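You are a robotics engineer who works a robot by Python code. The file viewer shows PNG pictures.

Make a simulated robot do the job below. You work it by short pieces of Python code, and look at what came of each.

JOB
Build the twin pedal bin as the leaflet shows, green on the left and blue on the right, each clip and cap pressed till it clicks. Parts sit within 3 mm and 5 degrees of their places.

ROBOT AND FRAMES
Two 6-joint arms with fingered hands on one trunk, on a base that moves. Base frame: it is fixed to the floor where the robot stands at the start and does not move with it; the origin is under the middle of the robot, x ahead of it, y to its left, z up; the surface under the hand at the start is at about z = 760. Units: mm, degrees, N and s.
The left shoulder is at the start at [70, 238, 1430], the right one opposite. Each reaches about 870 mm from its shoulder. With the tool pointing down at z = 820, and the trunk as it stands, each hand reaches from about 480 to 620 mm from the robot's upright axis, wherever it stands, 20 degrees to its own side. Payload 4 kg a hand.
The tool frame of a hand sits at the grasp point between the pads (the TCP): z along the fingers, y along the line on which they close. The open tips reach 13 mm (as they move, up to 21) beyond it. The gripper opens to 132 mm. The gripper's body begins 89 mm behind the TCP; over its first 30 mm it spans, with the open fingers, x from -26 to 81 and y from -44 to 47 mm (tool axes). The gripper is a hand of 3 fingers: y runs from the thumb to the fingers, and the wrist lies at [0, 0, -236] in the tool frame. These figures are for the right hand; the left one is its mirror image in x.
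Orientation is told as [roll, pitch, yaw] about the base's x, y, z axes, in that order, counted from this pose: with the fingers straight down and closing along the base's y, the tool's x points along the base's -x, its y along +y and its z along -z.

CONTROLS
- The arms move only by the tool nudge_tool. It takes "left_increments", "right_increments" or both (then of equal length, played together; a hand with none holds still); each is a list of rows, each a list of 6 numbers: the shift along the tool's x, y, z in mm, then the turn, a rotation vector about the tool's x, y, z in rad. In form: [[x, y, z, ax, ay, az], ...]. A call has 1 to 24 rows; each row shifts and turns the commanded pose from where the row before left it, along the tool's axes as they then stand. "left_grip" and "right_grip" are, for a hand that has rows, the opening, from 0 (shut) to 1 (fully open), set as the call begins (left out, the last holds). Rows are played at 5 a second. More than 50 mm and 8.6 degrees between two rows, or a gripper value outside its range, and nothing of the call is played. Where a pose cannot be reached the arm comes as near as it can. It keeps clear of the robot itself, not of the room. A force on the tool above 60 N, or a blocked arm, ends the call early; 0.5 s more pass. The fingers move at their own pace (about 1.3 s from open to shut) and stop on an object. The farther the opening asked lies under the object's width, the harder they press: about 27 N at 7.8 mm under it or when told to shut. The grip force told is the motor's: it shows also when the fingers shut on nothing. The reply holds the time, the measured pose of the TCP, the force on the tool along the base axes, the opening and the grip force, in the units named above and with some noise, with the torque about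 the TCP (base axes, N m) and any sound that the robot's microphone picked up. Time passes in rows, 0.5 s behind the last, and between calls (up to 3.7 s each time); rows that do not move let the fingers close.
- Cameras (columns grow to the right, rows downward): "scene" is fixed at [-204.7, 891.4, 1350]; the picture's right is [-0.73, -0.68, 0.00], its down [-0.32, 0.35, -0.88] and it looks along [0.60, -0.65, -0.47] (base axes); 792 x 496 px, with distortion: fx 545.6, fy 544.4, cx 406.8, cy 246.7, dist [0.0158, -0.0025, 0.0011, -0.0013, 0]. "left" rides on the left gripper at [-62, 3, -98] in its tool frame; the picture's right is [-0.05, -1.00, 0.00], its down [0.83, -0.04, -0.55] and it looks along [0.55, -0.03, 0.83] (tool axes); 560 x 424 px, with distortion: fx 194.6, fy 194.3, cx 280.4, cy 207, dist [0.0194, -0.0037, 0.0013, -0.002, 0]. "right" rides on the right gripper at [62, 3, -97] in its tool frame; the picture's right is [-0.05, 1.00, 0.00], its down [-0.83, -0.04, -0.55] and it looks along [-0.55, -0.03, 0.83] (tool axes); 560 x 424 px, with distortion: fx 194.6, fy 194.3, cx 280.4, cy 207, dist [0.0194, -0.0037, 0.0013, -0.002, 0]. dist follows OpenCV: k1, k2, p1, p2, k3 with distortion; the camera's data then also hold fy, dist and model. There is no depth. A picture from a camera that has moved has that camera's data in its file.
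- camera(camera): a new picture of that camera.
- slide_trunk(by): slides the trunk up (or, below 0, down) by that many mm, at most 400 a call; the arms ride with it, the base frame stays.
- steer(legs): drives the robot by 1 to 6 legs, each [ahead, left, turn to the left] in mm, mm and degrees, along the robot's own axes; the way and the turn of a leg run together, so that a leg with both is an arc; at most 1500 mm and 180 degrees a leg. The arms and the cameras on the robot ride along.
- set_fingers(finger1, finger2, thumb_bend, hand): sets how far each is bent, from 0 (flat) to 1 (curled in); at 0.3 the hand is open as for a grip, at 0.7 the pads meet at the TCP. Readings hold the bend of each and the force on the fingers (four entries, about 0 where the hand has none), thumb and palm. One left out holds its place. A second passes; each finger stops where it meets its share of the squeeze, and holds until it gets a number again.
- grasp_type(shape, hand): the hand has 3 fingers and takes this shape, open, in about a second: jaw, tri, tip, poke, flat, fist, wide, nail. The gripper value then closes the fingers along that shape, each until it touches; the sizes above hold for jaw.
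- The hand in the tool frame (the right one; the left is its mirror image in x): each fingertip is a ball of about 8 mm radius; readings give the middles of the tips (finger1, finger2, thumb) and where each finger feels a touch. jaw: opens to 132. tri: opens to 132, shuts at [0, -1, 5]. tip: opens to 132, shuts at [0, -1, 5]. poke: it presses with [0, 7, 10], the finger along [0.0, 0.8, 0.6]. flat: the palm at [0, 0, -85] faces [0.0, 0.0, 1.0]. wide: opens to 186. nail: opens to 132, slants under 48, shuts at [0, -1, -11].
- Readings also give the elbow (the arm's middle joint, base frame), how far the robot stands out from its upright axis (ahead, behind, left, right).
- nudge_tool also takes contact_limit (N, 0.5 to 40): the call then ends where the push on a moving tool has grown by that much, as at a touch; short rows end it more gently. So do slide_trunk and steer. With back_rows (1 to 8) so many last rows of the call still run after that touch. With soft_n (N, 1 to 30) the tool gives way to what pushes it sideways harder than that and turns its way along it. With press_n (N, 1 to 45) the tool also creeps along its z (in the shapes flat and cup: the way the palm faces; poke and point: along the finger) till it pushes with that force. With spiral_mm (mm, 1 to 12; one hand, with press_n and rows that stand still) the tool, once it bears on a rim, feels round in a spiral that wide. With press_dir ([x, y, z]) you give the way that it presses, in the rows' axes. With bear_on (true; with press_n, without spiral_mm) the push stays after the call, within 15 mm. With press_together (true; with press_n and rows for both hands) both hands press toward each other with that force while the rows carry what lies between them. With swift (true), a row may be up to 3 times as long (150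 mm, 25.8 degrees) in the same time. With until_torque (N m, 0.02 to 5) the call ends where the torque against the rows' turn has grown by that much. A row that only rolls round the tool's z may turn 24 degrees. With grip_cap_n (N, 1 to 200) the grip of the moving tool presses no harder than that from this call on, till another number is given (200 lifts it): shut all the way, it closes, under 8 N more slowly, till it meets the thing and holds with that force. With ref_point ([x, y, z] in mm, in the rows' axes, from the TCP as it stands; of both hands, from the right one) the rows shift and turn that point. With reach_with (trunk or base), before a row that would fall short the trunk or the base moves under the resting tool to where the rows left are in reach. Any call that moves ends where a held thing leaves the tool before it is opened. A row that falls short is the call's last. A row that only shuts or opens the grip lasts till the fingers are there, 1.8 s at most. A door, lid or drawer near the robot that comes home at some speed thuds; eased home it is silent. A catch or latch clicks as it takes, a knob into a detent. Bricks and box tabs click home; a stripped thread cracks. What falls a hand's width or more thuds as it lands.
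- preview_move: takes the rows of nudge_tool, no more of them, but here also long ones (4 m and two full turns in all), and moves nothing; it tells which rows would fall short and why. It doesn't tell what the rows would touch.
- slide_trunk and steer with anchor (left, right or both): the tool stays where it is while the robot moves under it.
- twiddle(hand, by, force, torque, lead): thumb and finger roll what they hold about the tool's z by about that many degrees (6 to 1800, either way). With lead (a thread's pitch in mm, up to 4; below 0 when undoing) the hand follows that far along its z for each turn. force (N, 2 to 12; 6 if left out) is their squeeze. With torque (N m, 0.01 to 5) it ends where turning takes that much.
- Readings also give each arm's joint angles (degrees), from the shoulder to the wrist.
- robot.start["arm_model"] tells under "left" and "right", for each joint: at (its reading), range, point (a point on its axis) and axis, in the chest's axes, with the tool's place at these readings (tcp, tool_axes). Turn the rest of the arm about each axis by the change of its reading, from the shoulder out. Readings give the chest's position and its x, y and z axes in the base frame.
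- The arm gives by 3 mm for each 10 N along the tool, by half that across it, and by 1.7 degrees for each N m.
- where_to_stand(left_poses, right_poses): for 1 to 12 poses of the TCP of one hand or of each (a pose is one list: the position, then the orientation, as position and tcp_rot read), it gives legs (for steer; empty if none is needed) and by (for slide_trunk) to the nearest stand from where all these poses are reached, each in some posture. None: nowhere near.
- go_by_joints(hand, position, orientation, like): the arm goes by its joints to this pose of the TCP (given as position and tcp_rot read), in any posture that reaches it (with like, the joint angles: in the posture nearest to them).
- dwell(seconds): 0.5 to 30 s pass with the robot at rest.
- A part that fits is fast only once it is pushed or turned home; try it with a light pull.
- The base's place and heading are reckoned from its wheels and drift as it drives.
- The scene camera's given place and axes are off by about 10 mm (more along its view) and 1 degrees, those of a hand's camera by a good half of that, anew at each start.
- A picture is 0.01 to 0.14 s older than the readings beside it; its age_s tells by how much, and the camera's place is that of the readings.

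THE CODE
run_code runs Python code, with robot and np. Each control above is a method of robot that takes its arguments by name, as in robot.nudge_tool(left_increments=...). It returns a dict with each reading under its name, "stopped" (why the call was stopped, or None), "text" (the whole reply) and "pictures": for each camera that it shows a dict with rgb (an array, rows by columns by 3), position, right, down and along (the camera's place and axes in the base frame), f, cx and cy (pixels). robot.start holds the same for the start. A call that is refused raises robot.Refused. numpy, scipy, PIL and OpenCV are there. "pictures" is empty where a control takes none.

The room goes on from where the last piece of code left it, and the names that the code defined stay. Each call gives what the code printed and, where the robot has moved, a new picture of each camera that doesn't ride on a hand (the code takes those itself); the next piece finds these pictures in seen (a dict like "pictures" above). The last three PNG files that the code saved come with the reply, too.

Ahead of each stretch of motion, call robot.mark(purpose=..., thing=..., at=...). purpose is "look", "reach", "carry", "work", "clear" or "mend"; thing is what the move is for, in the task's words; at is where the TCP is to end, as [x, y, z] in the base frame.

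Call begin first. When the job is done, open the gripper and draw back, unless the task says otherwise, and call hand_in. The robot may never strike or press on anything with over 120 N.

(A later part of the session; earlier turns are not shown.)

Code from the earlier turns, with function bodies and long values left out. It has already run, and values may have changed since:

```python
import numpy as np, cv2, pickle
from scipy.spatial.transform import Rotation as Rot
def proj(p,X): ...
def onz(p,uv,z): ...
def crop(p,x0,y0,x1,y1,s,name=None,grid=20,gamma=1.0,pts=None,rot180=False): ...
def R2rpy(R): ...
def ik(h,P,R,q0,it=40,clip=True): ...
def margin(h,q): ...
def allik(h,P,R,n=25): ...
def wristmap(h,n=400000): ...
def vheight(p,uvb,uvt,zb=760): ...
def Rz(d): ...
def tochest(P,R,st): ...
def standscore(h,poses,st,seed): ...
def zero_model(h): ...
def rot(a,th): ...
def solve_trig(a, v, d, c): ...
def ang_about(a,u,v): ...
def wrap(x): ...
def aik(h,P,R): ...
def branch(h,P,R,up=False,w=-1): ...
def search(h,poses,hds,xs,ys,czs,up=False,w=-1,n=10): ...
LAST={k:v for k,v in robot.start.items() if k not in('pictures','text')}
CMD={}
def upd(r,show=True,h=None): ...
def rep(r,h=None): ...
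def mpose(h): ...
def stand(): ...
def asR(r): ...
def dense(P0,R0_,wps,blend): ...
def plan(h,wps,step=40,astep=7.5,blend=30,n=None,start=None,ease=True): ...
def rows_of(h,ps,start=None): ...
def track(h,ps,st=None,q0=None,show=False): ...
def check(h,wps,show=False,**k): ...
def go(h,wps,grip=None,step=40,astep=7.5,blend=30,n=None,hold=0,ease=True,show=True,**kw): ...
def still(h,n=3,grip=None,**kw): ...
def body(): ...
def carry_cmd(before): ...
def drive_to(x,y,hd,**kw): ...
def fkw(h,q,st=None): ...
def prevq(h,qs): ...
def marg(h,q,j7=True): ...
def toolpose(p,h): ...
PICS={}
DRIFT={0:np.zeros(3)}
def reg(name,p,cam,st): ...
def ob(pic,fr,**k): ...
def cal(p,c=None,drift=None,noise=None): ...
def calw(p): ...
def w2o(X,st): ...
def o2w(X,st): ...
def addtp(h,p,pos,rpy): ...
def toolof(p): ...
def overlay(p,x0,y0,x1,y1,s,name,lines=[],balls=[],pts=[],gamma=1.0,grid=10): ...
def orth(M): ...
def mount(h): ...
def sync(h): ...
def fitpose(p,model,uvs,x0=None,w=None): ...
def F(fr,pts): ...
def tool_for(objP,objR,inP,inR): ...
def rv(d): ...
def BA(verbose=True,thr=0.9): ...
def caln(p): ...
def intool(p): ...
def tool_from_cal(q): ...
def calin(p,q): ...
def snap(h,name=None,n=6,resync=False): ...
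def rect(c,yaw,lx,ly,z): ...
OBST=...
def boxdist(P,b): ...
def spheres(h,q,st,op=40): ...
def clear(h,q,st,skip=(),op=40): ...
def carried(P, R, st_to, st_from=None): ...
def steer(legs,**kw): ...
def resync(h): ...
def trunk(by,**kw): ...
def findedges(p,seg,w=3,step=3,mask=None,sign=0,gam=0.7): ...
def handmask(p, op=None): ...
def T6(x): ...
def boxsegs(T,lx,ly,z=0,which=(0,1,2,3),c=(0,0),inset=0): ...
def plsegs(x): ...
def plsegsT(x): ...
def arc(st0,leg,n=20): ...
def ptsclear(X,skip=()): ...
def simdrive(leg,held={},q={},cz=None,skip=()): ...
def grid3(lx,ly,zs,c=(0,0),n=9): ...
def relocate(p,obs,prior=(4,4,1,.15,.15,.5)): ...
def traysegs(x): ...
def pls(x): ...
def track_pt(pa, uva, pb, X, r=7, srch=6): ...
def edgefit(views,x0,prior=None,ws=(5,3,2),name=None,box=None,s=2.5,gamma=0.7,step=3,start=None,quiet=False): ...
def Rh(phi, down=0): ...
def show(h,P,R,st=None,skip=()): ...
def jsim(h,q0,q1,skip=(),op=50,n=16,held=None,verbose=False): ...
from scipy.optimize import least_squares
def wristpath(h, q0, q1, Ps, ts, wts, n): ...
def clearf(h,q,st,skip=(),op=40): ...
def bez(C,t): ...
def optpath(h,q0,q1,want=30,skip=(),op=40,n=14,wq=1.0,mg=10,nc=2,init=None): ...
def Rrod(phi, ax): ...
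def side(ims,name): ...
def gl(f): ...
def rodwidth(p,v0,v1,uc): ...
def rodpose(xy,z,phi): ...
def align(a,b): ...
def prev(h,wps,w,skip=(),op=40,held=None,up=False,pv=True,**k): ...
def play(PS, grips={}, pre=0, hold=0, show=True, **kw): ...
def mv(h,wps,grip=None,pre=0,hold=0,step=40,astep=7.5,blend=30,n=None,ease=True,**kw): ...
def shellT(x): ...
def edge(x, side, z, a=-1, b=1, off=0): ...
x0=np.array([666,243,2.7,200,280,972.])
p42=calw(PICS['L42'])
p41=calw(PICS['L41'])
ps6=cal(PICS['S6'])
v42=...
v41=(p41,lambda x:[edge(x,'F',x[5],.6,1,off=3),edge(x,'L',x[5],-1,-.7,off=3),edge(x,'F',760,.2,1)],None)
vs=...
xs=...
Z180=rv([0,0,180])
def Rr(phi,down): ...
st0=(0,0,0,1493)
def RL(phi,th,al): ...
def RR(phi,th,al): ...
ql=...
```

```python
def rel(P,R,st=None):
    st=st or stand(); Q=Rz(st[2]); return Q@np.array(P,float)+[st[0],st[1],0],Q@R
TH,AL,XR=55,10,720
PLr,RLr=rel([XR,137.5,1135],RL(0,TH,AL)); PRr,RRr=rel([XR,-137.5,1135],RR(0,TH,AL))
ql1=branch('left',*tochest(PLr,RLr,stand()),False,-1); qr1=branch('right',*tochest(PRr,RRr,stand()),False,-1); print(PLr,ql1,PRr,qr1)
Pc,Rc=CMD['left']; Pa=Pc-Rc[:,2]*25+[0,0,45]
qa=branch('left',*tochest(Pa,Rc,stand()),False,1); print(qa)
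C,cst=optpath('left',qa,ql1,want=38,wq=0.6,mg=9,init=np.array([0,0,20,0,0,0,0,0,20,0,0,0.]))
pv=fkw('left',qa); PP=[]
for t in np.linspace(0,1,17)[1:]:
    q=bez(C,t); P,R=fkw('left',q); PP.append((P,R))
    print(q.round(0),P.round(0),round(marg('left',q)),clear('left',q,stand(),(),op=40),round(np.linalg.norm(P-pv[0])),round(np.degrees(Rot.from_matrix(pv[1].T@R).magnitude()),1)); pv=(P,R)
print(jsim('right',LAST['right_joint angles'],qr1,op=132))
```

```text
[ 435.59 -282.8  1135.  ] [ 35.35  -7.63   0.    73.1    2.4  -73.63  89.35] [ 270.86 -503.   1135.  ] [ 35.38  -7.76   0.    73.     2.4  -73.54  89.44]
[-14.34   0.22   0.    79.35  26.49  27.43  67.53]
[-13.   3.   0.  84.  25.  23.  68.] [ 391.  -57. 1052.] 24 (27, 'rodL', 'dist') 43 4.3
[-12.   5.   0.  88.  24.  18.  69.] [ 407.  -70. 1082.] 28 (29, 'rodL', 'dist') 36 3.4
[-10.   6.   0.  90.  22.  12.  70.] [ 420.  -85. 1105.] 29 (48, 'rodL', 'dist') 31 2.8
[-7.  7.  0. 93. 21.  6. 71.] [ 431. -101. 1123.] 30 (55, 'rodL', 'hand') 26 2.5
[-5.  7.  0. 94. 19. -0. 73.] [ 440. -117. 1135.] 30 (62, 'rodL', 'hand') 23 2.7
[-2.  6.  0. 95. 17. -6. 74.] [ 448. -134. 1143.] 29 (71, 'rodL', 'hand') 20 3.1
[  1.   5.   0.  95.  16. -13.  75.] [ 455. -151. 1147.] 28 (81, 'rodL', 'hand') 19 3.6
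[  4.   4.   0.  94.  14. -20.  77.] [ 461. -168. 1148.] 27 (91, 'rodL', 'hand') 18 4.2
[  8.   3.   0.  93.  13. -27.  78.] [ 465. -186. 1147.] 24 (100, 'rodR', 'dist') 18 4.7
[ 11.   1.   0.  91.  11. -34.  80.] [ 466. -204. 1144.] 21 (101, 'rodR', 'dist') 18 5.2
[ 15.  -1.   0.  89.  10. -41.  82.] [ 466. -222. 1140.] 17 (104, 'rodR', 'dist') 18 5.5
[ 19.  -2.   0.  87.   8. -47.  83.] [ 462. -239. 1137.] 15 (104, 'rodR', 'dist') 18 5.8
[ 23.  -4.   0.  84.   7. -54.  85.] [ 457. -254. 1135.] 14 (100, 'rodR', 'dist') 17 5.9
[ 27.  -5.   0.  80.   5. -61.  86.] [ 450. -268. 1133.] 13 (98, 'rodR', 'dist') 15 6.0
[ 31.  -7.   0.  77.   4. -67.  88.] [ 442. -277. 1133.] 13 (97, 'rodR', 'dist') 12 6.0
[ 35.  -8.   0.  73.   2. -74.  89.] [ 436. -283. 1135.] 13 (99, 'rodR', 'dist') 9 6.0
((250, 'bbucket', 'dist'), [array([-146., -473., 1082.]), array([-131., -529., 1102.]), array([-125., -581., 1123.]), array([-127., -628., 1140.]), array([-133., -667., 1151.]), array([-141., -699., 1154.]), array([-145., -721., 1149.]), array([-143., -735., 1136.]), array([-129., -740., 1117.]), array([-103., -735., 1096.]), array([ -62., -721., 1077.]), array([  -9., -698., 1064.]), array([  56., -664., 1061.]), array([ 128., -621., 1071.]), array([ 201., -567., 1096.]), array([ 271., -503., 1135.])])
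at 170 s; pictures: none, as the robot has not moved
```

```python
Pa=Pc+[0,0,78]; qa=branch('left',*tochest(Pa,Rc,stand()),False,1)
C,cst=optpath('left',qa,ql1,want=38,wq=0.6,mg=9,init=np.array([0,0,10,0,0,0,0,0,10,0,0,0.]))
PP=[fkw('left',bez(C,t)) for t in np.linspace(0,1,17)]
wps=PP[:-1]+[(PLr,RLr)]
ps=plan('left',wps,step=38,blend=5); print(len(ps),[tuple(P.round(0)) for P,R in ps[:6]])
print(min(clear('left',bez(C,t),stand(),(),op=40) for t in np.linspace(0,1,20)))
t=robot.preview_move(left_increments=rows_of('left',ps))['text']; print(t)
if 'every row is in reach' in t:
    robot.mark(purpose='clear',thing='left rod',at=PLr.round().tolist())
    r=play({'left':ps},{'left':42},pre=1,grip_cap_n=200)
    robot.mark(purpose='reach',thing='steel shell',at=PRr.round().tolist())
    r=upd(robot.go_by_joints(hand='right',position=PRr.tolist(),orientation=R2rpy(RRr).tolist(),like=qr1.tolist()))
    CMD['right']=(PRr,RRr); print(r['right_joint angles'],mpose('right')[0]-PRr,np.degrees(Rot.from_matrix(mpose('right')[1]@RRr.T).as_rotvec()))
```

```text
14 [(np.float64(392.0), np.float64(-57.0), np.float64(990.0)), (np.float64(392.0), np.float64(-57.0), np.float64(1027.0)), (np.float64(400.0), np.float64(-61.0), np.float64(1060.0)), (np.float64(420.0), np.float64(-73.0), np.float64(1088.0)), (np.float64(439.0), np.float64(-91.0), np.float64(1112.0)), (np.float64(456.0), np.float64(-117.0), np.float64(1128.0))]
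(26, 'rodL', 'dist')
every row is in reach
left fingertips at the last pose, as now bent (base frame): [[450.0, -285.0, 1138.0], [435.0, -273.0, 1124.0], [430.0, -291.0, 1135.0]]
left t 175.3 pos [ 433.2 -281.9 1137.3] err [-2.39  0.9   2.3 ] [-0.3 -0.1 -0. ] F [0.1, -0.2, 0.7] M [-0.03, 0.0, -0.04] w 43.0 ff [0.1, 0.0, 0.1, 0.1, 0.1, 0.0] q [34.2, -7.5, 0.0, 76.1, 2.7, -74.9, 89.4] 
time: 182.1 | left_position: [435.8, -281.7, 1137.6] | left_tcp_rot: [-10.4, -35.2, -36.7] | left_force: [0.0, -0.6, 0.9] | left_moment: [0.0, -0.02, -0.02] | left_gripper_width: 43.0 | left_grasp_force: 0.1 | left_finger forces: [0.0, 0.0, 0.0, 0.0, 0.0, 0.0] | left_fingertips: [[-12.4, 29.0, 4.5], [12.1, 29.0, 5.1], [-0.2, -29.8, 4.7]] | left_joint angles: [34.1, -7.5, 0.0, 76.2, 2.7, -74.9, 89.3] | right_position: [270.3, -503.6, 1135.3] | right_tcp_rot: [-9.8, 35.1, 143.4] | right_force: [0.5, 0.2, 0.5] | right_moment: [0.01, 0.0, 0.01] | right_gripper_width: 132.0 | right_grasp_force: 0.0 | right_finger forces: [0.0, 0.0, 0.1, 0.0, 0.1, 0.0] | right_fingertips: [[11.5, 74.5, 5.5], [-12.0, 74.8, 5.0], [-0.1, -75.0, 3.6]] | right_joint angles: [34.8, -8.1, 0.0, 74.7, 2.0, -74.3, 89.0] | robot x, y, heading: [-223.3, 38.4, -36.8] | chest position: [-217.7, 34.9, 1493.2]
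[34.8, -8.1, 0.0, 74.7, 2.0, -74.3, 89.0] [-0.56 -0.6   0.3 ] [-0.19  0.02  0.09]
at 182 s; pictures: scene
```

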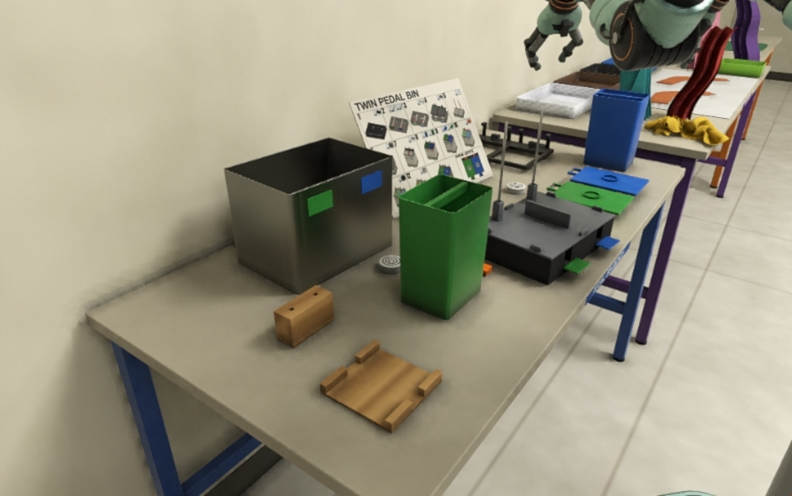

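```python
pl=snap('left','L59',8); pr=snap('right','R6',8); s=snap('scene','S7',10)
crop(pl,0,0,560,424,2.4,'a.png',grid=40,gamma=0.8); crop(pr,0,0,560,424,2.4,'b.png',grid=40,gamma=0.8)
tgt=w2o([651-XR*np.cos(np.radians(2.6)),247.5-XR*np.sin(np.radians(2.6)),0],4); hd=2.6-DRIFT[4][2]
leg=drive_to(tgt[0],tgt[1],hd); print(tgt,hd,leg); simdrive(leg)
print(DRIFT)
```

```text
L59 tool [ 433.64 -280.64 1136.31] [-10.4  -35.05 -36.68] minus cmd [-1.95  2.16  1.31]
R6 tool [ 272.39 -502.32 1134.03] [ -9.94  34.97 143.39] minus cmd [ 1.53  0.68 -0.97]
[-63.12 215.33   0.  ] 1.71 [101.28896128780832, 221.1261229968859, 38.50999999999999]
{'left': (102, 'rodR', 'dist'), 'right': (111, 'leaf2', 'dist')}
{0: array([0., 0., 0.]), 1: array([-0.19,  0.04,  0.25]), 2: array([1.29, 0.22, 0.42]), 3: array([0.67, 2.34, 0.33]), 4: array([0.1 , 5.5 , 0.89])}
at 182 s; pictures: a.png, b.png
```

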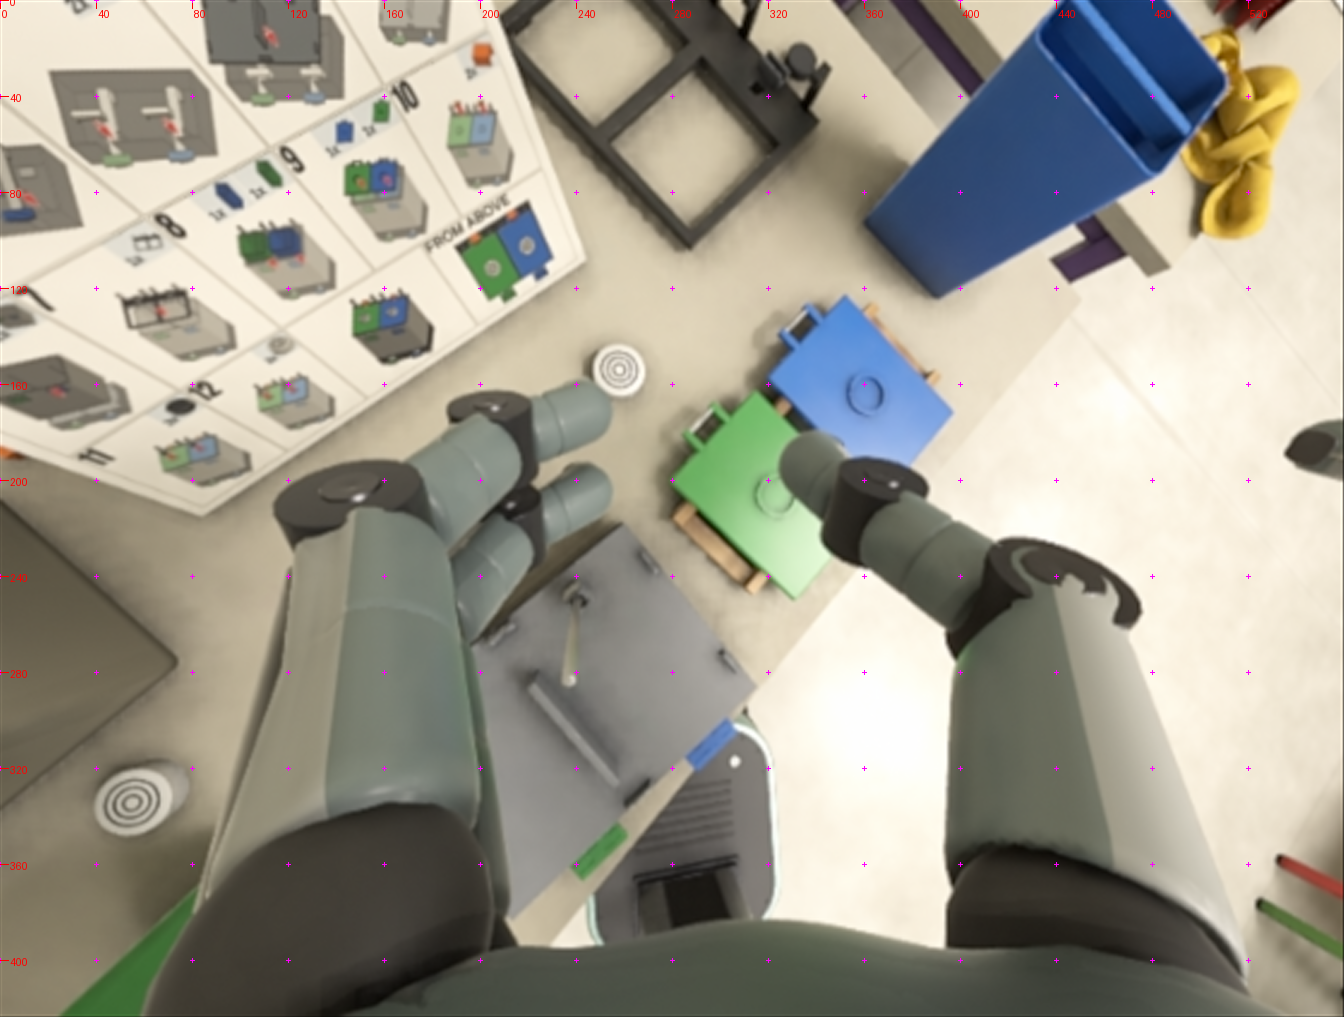

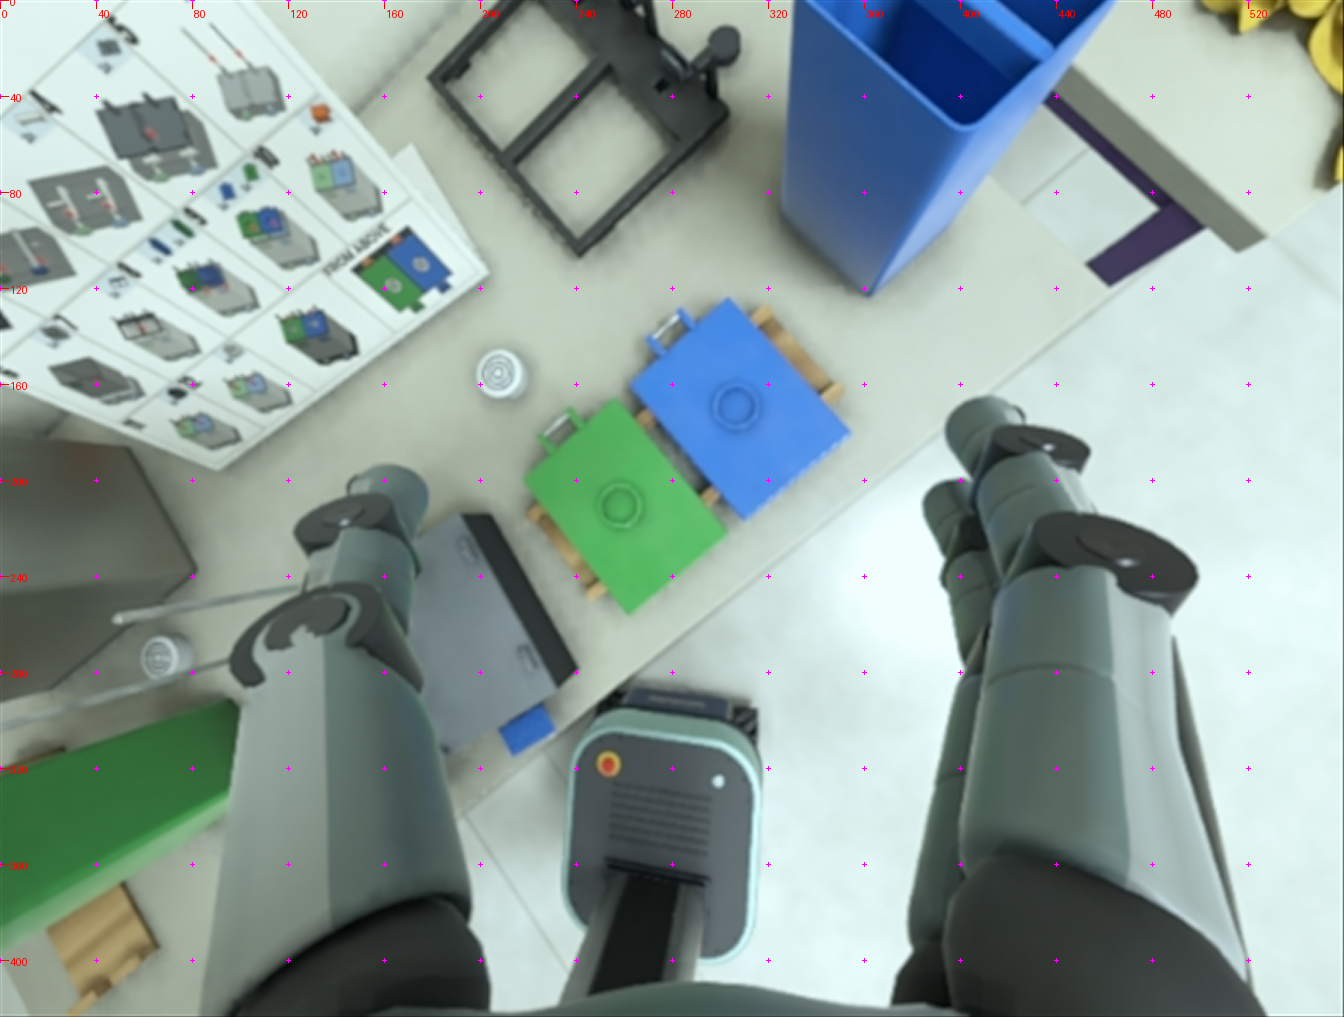

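```python
P_,R_=rel([XR,137.5,1135],np.eye(3),(tgt[0],tgt[1],hd,0))
robot.mark(purpose='reach',thing='steel shell',at=P_.round().tolist())
r=steer([leg]); ST=5; DRIFT[5]=DRIFT[4].copy()
pl=snap('left','L60',8); pr=snap('right','R7',8)
xo=xs.copy(); xo[:2]=w2o([651,247.5,0],5)[:2]; xo[2]=2.6-DRIFT[5][2]; xo[3:5]=198,278
L=[rect(xo[:2],xo[2],198,278,971),rect(xo[:2],xo[2],198,278,760)]
overlay(cal(pl),0,0,560,424,2.2,'a.png',lines=L,grid=40,gamma=0.7); overlay(cal(pr),0,0,560,424,2.2,'b.png',lines=L,grid=40,gamma=0.7)
```

```text
time: 184.5 | left_position: [652.2, 364.2, 1137.7] | left_tcp_rot: [-10.2, -35.3, 1.4] | left_force: [0.6, -0.8, -1.1] | left_moment: [0.02, 0.0, 0.01] | left_gripper_width: 43.0 | left_grasp_force: 0.0 | left_finger forces: [0.0, 0.1, 0.1, 0.1, 0.0, 0.0] | left_fingertips: [[-12.4, 29.0, 4.5], [12.1, 29.0, 5.1], [-0.2, -29.8, 4.7]] | left_joint angles: [34.0, -7.5, 0.0, 76.3, 2.7, -74.9, 89.3] | right_position: [660.0, 88.0, 1134.7] | right_tcp_rot: [-9.9, 35.1, -178.5] | right_force: [-0.4, -1.1, -0.7] | right_moment: [0.06, -0.01, 0.03] | right_gripper_width: 132.0 | right_grasp_force: 0.1 | right_finger forces: [0.0, 0.1, 0.1, 0.0, 0.0, 0.0] | right_fingertips: [[11.5, 74.5, 5.5], [-12.0, 74.8, 5.0], [-0.1, -75.0, 3.6]] | right_joint angles: [34.7, -8.1, 0.0, 74.8, 2.0, -74.4, 89.0] | robot x, y, heading: [-61.2, 211.7, 1.1] | chest position: [-58.1, 208.7, 1492.1]
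   left meas-cmd [-3.83  1.2   2.7 ] [-0.16 -0.3   0.18]
   right meas-cmd [-1.31 -0.05 -0.3 ] [-0.08 -0.1   0.34]
L60 tool [ 652.64  364.4  1137.45] [-10.18 -35.19   1.26] minus cmd [-3.38  1.4   2.45]
R7 tool [ 660.31   89.7  1136.14] [  -9.96   34.99 -178.51] minus cmd [-1.    1.65  1.14]
at 184 s; pictures: scene, a.png, b.png
```

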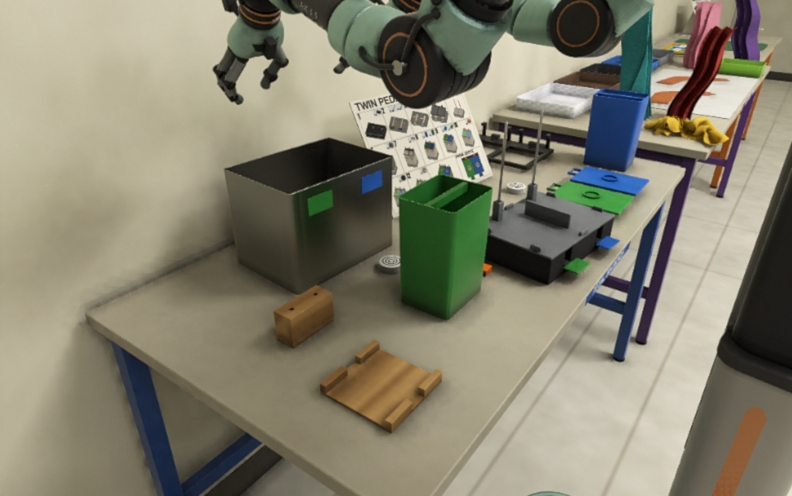

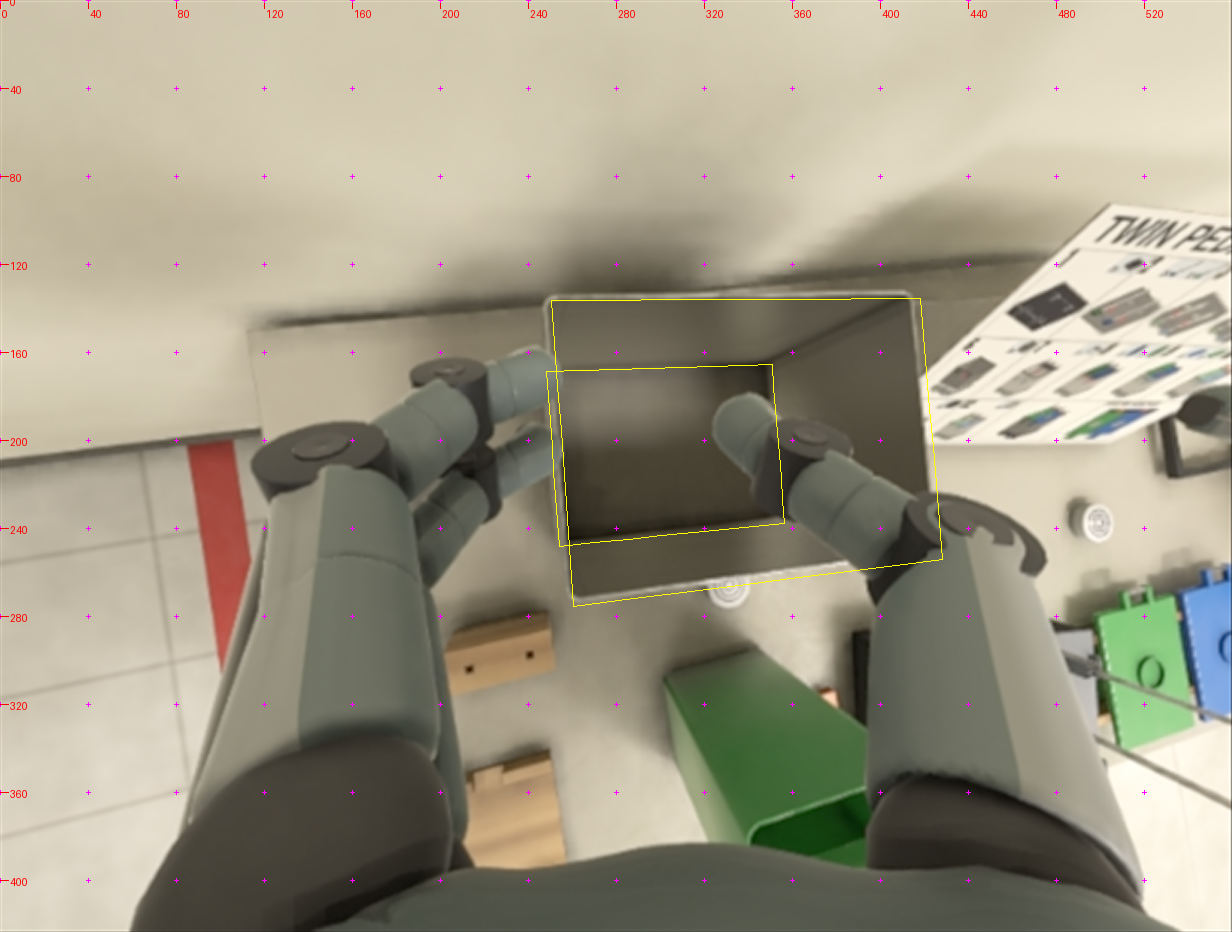

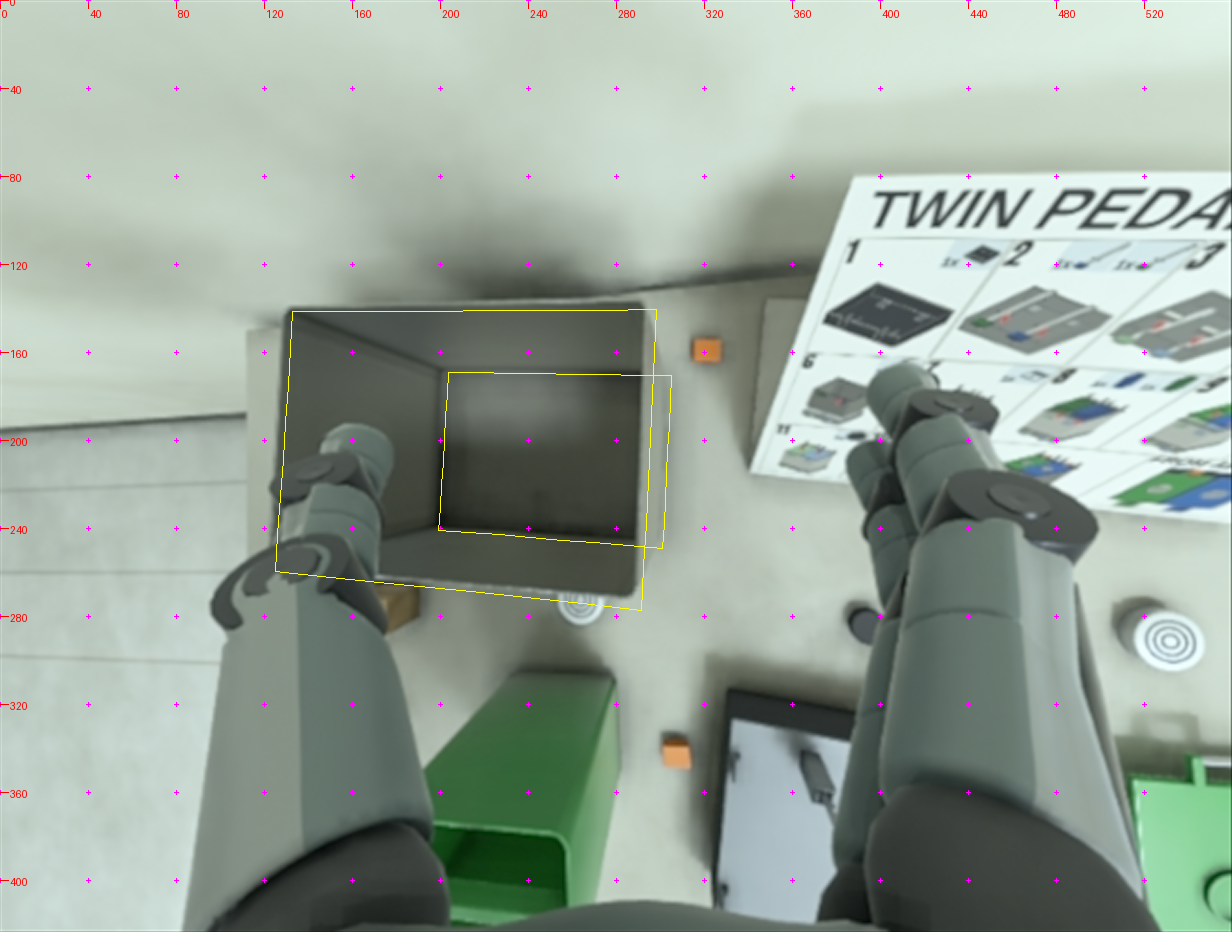

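```python
crop(pl,230,120,440,290,6,'a.png',grid=10,gamma=0.7); crop(pr,110,125,320,295,6,'b.png',grid=10,gamma=0.7);
```

```text
at 184 s; pictures: a.png, b.png
```

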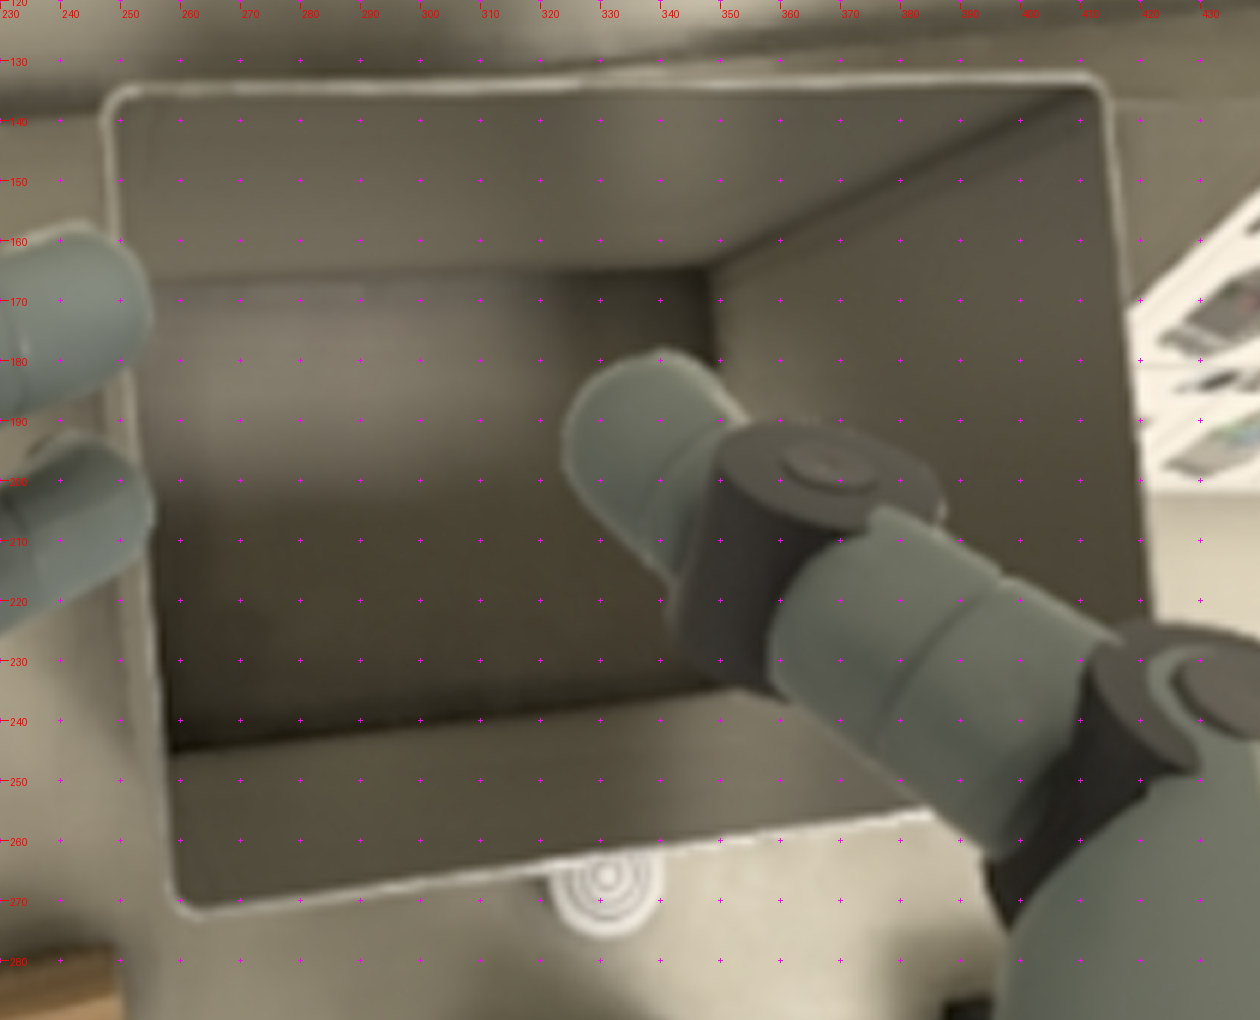

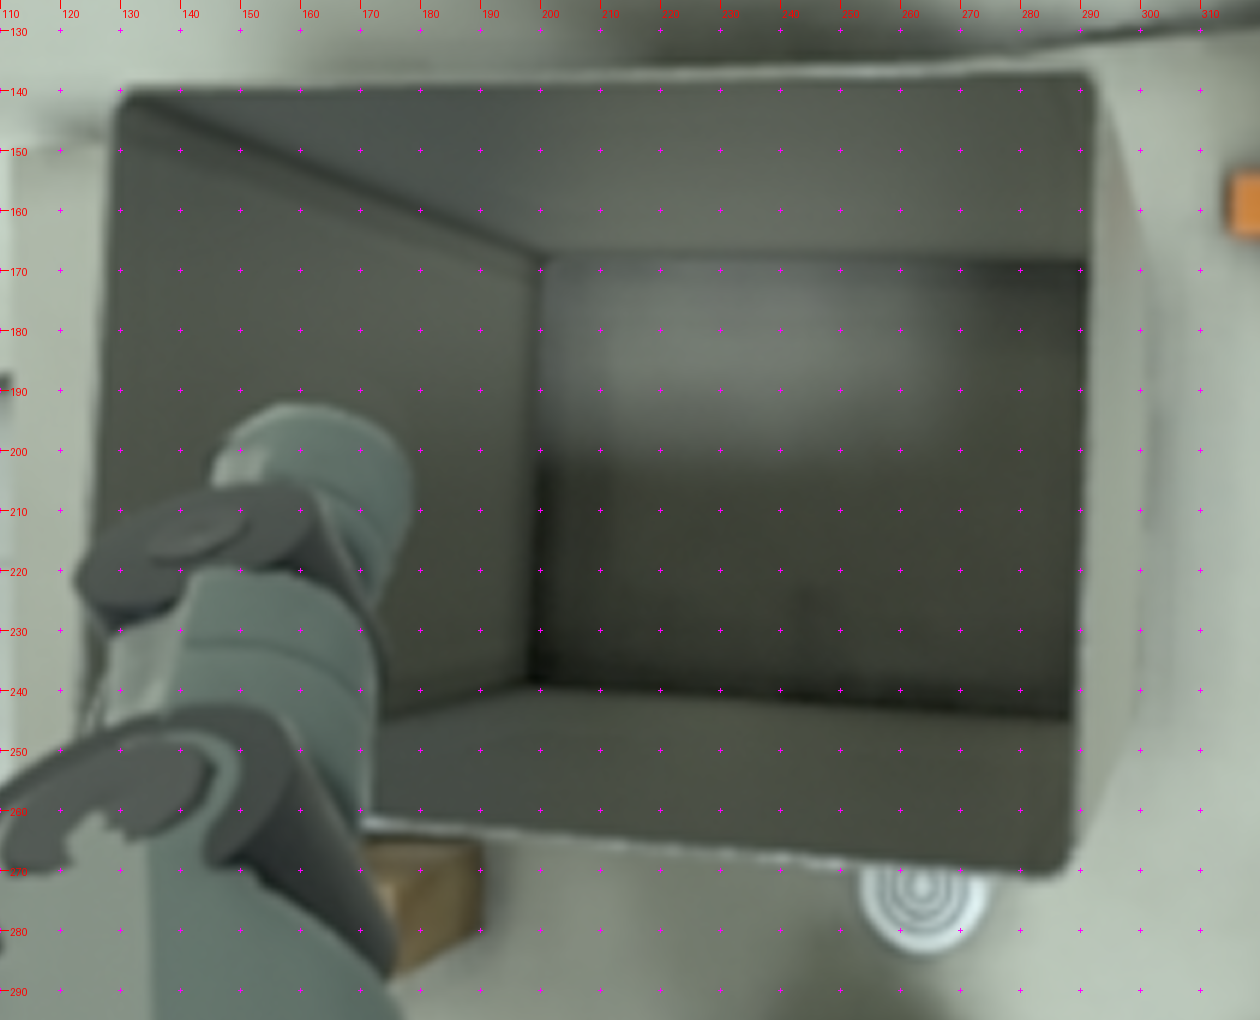

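```python
def dline(p,uv,A,B):
    # pixel distance of uv from the picture of the 3D line AB
    A,B=np.array(A,float),np.array(B,float); t=np.linspace(-0.15,1.15,14)[:,None]; U=proj(p,A+(B-A)*t); uv=np.array(uv,float)
    i=np.argmin(np.linalg.norm((U[1:]+U[:-1])/2-uv,axis=1)); d=U[i+1]-U[i]; d/=np.linalg.norm(d); return d[0]*(uv-U[i])[1]-d[1]*(uv-U[i])[0]
def linefit(obs,x0,prior,quiet=False):
    x0=np.array(x0,float)
    def res(x): 
        out=[]
        for p,f,uvs in obs:
            s=f(x)
            for uv in uvs:
                if np.ndim(s)==1: out+=list(proj(p,s)[0]-np.array(uv))
                else: out.append(dline(p,uv,*s[:2]))
        return np.array(out)
    s=least_squares(lambda x:np.r_[res(x)/0.5,(x-x0)/np.array(prior)],x0,loss='soft_l1',f_scale=2)
    if not quiet: print('fit',s.x,'+-',np.sqrt(np.diag(np.linalg.pinv(s.jac.T@s.jac))),'res',res(s.x).round(1).tolist())
    return s.x
ql,qr=cal(pl),cal(pr)
E=lambda sd,z,off:(lambda x:edge(x,sd,x[5] if z is None else z,off=off))
oL=[(ql,E('B',None,1.5),[(255,135),(300,134.5),(400,133)]),(ql,E('R',None,1.5),[(414.5,145),(417.3,168)]),(ql,E('F',None,1.5),[(268,271.8),(300,267.5),(315,265.2)]),(ql,E('L',None,1.5),[(248.3,145),(255,215),(258.5,260)]),
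    (ql,E('B',760,3),[(270,166.5),(340,164.5)]),(ql,E('R',760,3),[(349,175)]),(ql,E('F',760,3),[(262,245),(340,236)])]
oR=[(qr,E('B',None,3),[(140,140),(200,139),(280,137)]),(qr,E('R',None,3),[(292.3,150),(290.3,220),(288.7,260)]),(qr,E('F',None,3),[(175,261.5),(250,268)]),(qr,E('L',None,3),[(128.5,150),(125.5,200)]),
    (qr,E('B',760,3),[(210,167.5),(285,168.3)]),(qr,E('L',760,3),[(199.5,190),(198,230)]),(qr,E('F',760,3),[(205,239.5),(285,245)])]
xl=linefit(oL,xo,[10,10,3,5,5,5]); xr=linefit(oR,xo,[10,10,3,5,5,5]); xb=linefit(oL+oR,xo,[10,10,3,5,5,5]); print(xo)
```

```text
fit [661.36 241.05   2.52 200.01 277.83 969.39] +- [0.35 0.67 0.18 0.97 1.25 1.26] res [0.1, -0.1, -0.4, -0.3, 0.3, -0.0, -0.3, -0.1, -0.4, 0.3, 0.1, 1.2, -0.0, 0.0, 0.5, 0.4]
fit [661.63 244.39   2.46 202.57 284.93 970.32] +- [0.32 0.59 0.17 0.84 1.   1.01] res [0.0, -0.2, -0.1, -0.4, 0.3, 0.2, -0.2, -0.1, 0.2, -0.2, 0.6, 0.0, -0.3, 0.1, 0.2, 0.1]
fit [661.59 241.94   2.56 200.25 279.2  971.61] +- [0.26 0.38 0.14 0.69 0.75 0.83] res [-0.8, -0.9, -1.2, -1.4, -0.8, 0.4, 0.1, 0.2, 0.7, 1.3, 1.1, 1.1, -0.2, 0.1, 0.5, 0.3, 0.6, 0.3, 0.3, 0.1, 0.6, 0.5, -0.5, -0.6, -1.8, -2.2, 1.1, 0.4, -2.1, -1.7, -0.1, -0.3]
[656.56 236.82   1.71 198.   278.   971.18]
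at 184 s; pictures: none, as the robot has not moved
```

```python
AL=8.5; cT=np.array([0,-1,4.5])
wl=shellT(xl)([0,xl[4]/2-1.5,947]); wr=shellT(xr)([0,-xr[4]/2+1.5,947]); print(wl,wr,np.linalg.norm(wl-wr))
RgL,RgR=RL(2.5,TH,AL),RR(2.5,TH,AL); PgL=wl-RgL@cT; PgR=wr-RgR@cT
def plan2(wl_,wr_,n=None,**k):
    n=n or max(len(plan('left',wl_,**k)),len(plan('right',wr_,**k)))
    return {'left':plan('left',wl_,n=n,**k),'right':plan('right',wr_,n=n,**k)}
def pv2(PS): 
    t=robot.preview_move(**{h+'_increments':rows_of(h,PS[h]) for h in PS})['text']; print(len(list(PS.values())[0]),t[:400]); return 'every row is in reach' in t
PS=plan2([(PgL+[0,0,70],RgL),(PgL,RgL)],[(PgR+[0,0,70],RgR),(PgR,RgR)],step=30)
for h,P,R in [('left',PgL,RgL),('right',PgR,RgR)]:
    qq=branch(h,*tochest(P,R,stand()),False,-1); print(qq,marg(h,qq),clear(h,qq,stand(),('shell',),op=42))
if pv2(PS):
    robot.mark(purpose='reach',thing='steel shell',at=PgL.round().tolist())
    r=play(PS,{'left':42,'right':42},hold=2)
    pl=snap('left','L61',6); pr=snap('right','R8',6)
    side([crop(pl,170,60,410,400,2.6,None,20,0.7),crop(pr,150,60,390,400,2.6,None,20,0.7)],'a.png')
```

```text
[655.31 378.33 947.  ] [667.68 103.56 947.  ] 275.0551891142085
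[ 37.38  -4.92   0.    36.3    4.35 -38.77  87.93] 14.303432859795265 (157, 'wall', 'dist')
[ 42.89  -7.1    0.    26.04   4.14 -34.24  86.47] 4.043674278710057 (63, 'leaf1', 'dist')
8 every row is in reach
left fingertips at the last pose, as now bent (base frame): [[664.0, 411.0, 952.0], [644.0, 410.0, 938.0], [651.0, 352.0, 953.0]]
right fingertips at the last pose, as now bent (base frame): [[687.0, 33.0, 944.0], [668.0, 32.0, 930.0], [657.0, 179.0, 956.0]]
left t 187.7 pos [649.3 382.6 953.9] err [-3.47  2.72  3.38] [-0.5 -0.3 -0.2] F [-0.06, -0.02, -0.03] M [0.01, -0.04, -0.04] w 43.0 ff [0.0, 0.1, 0.1, 0.0, 0.0, 0.1] q [34.1, -4.8, 0.0, 42.9, 5.1, -41.4, 87.3] 
right t 187.7 pos [665.6 104.7 950.2] err [ 0.32  2.9  -0.32] [-0.2 -0.1  0.3] F [0.12, -0.18, -0.39] M [0.0, 0.01, 0.0] w 41.9 ff [0.0, 0.1, 0.0, 0.1, 0.0, 0.0] q [40.4, -7.3, 0.0, 31.1, 3.4, -36.5, 86.4] 
L61 tool [648.93 384.03 953.47] [ -9.16 -35.22   2.7 ] minus cmd [-3.84  4.15  2.95]
R8 tool [666.38 105.19 950.87] [  -8.15   35.1  -176.98] minus cmd [1.09 3.39 0.34]
at 188 s; pictures: scene, a.png
```

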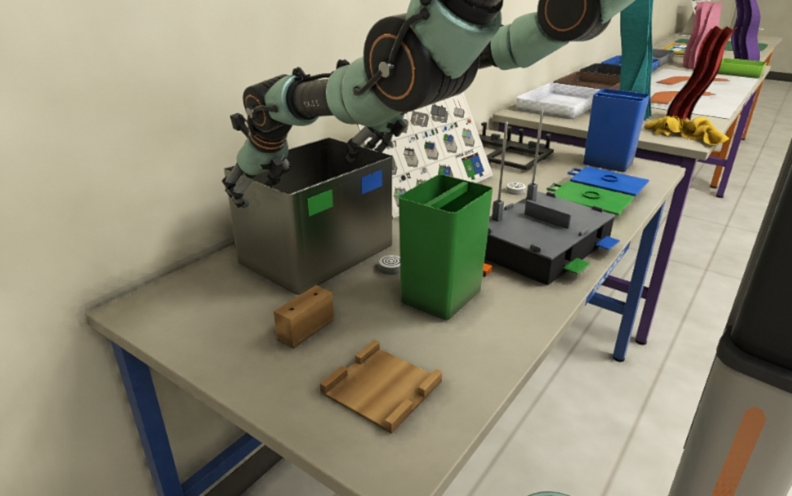

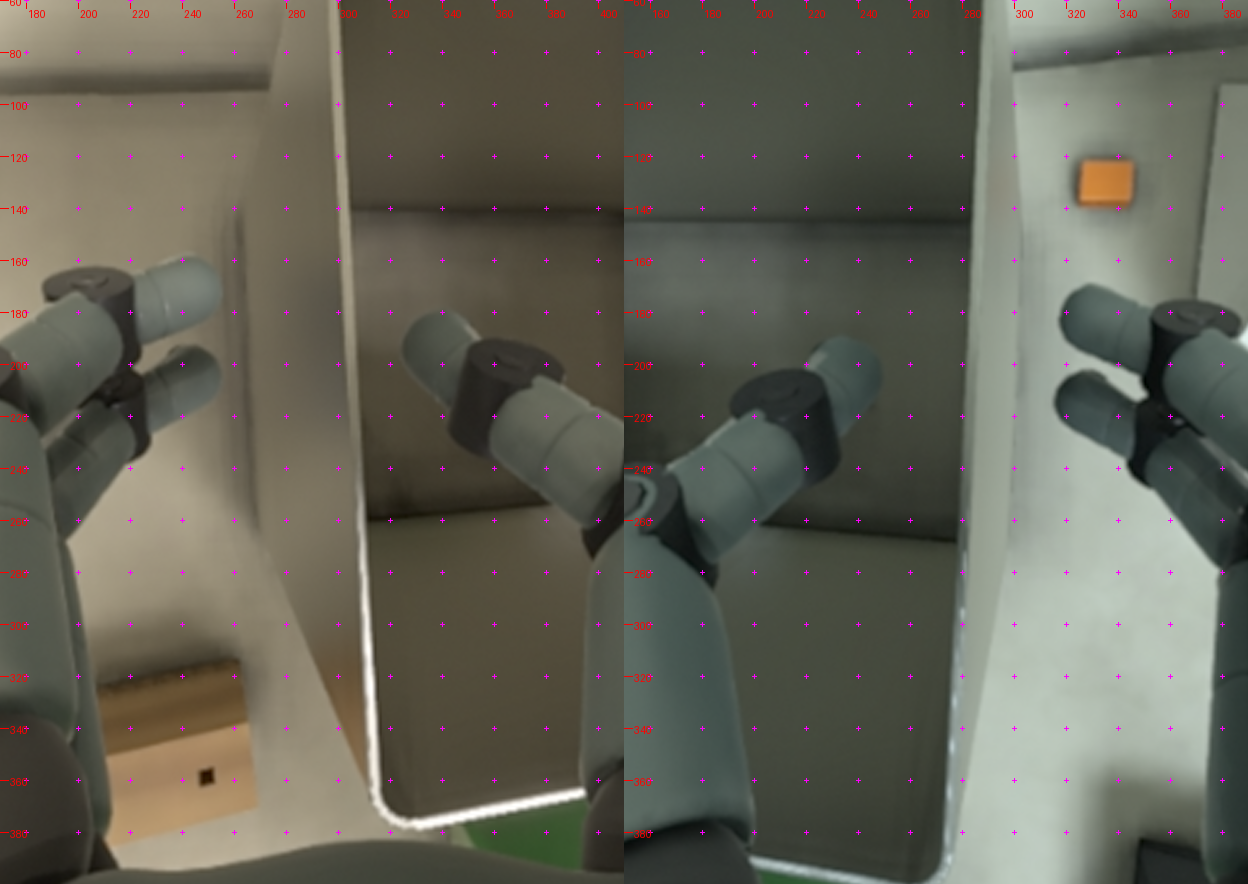

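```python
side([crop(pl,280,60,340,400,3,None,10,0.7),crop(pr,255,60,315,400,3,None,10,0.7)],'a.png')
ql,qr=cal(pl),cal(pr)
for p_,q_,uv in [(pl,ql,[(299.3,80),(303.7,180),(311,320)]),(pr,qr,[(287.8,80),(284,180),(278.3,320)])]:
    P,R=toolof(p_); c=P+R@cT; X=onz(q_,uv,971); print(c,((X-c)@Rz(2.5)).round(1).tolist())
print(onz(ql,[(330,377),(390,365.5)],971)@Rz(2.5),onz(qr,[(205,391),(255,398.5)],971)@Rz(2.5), np.array([661.5,242,0])@Rz(2.5))
```

```text
[651.47 382.45 949.97] [[54.0, -2.7, 21.0], [3.1, -2.2, 21.0], [-66.3, -2.1, 21.0]]
[668.77 106.95 947.34] [[60.4, -4.4, 23.7], [9.9, -4.8, 23.7], [-59.1, -5.3, 23.7]]
[[572.69 343.4  971.  ]
 [572.6  310.39 971.  ]] [[574.25 107.96 971.  ]
 [575.12  81.92 971.  ]] [671.43 212.92   0.  ]
at 188 s; pictures: a.png
```

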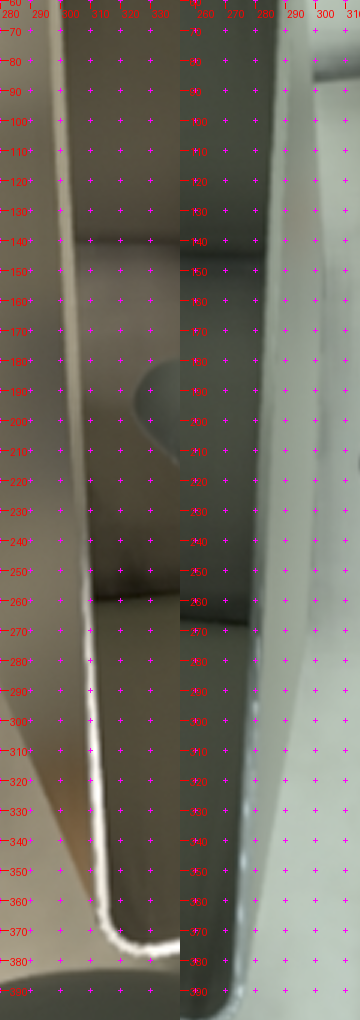

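```python
Q=Rz(2.5)
PS={'left':[(CMD['left'][0]+Q@[3.5,-2.8,-3],CMD['left'][1])],'right':[(CMD['right'][0]+Q@[0,-4.8,0],CMD['right'][1])]}
r=play(PS,{'left':0,'right':0},hold=4)
print(r['left_fingertips'],r['right_fingertips'],r['left_grasp_force'],r['right_grasp_force'])
pl=snap('left','L62',6); pr=snap('right','R9',6)
side([crop(pl,170,60,410,400,2.6,None,20,0.7),crop(pr,150,60,390,400,2.6,None,20,0.7)],'a.png')
```

```text
left t 189.2 pos [653.4 380.2 948.8] err [-2.99  2.97  1.28] [-0.5 -0.3 -0.2] F [0.08, 0.21, -0.29] M [0.0, 0.01, 0.02] w 9.5 ff [0.0, 0.1, 0.0, 0.1, 0.1, 0.0] q [36.0, -5.0, 0.0, 39.1, 5.0, -39.4, 87.5] 
right t 189.2 pos [665.4  99.6 948.1] err [-0.09  2.6  -2.42] [-0.2 -0.1  0.3] F [0.06, 0.04, -0.07] M [-0.01, 0.0, 0.03] w 5.1 ff [0.0, 0.1, 0.0, 0.1, 0.9, 0.0] q [40.2, -6.8, 0.0, 31.5, 4.2, -36.6, 85.7] [None, None, [0.5, -4.9, 2.7]]
[[-12.2, 11.0, 5.2], [11.8, 11.1, 5.0], [-0.6, -15.4, 3.5]] [[12.1, 11.3, 5.0], [-11.8, 10.4, 5.1], [0.7, -12.2, 3.5]] 0.1 0.2
L62 tool [652.84 380.8  949.59] [ -9.19 -35.32   2.74] minus cmd [-3.55  3.57  2.06]
R9 tool [664.87 102.15 950.56] [  -8.14   34.99 -176.98] minus cmd [-0.62  5.15  0.03]
at 189 s; pictures: scene, a.png
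```

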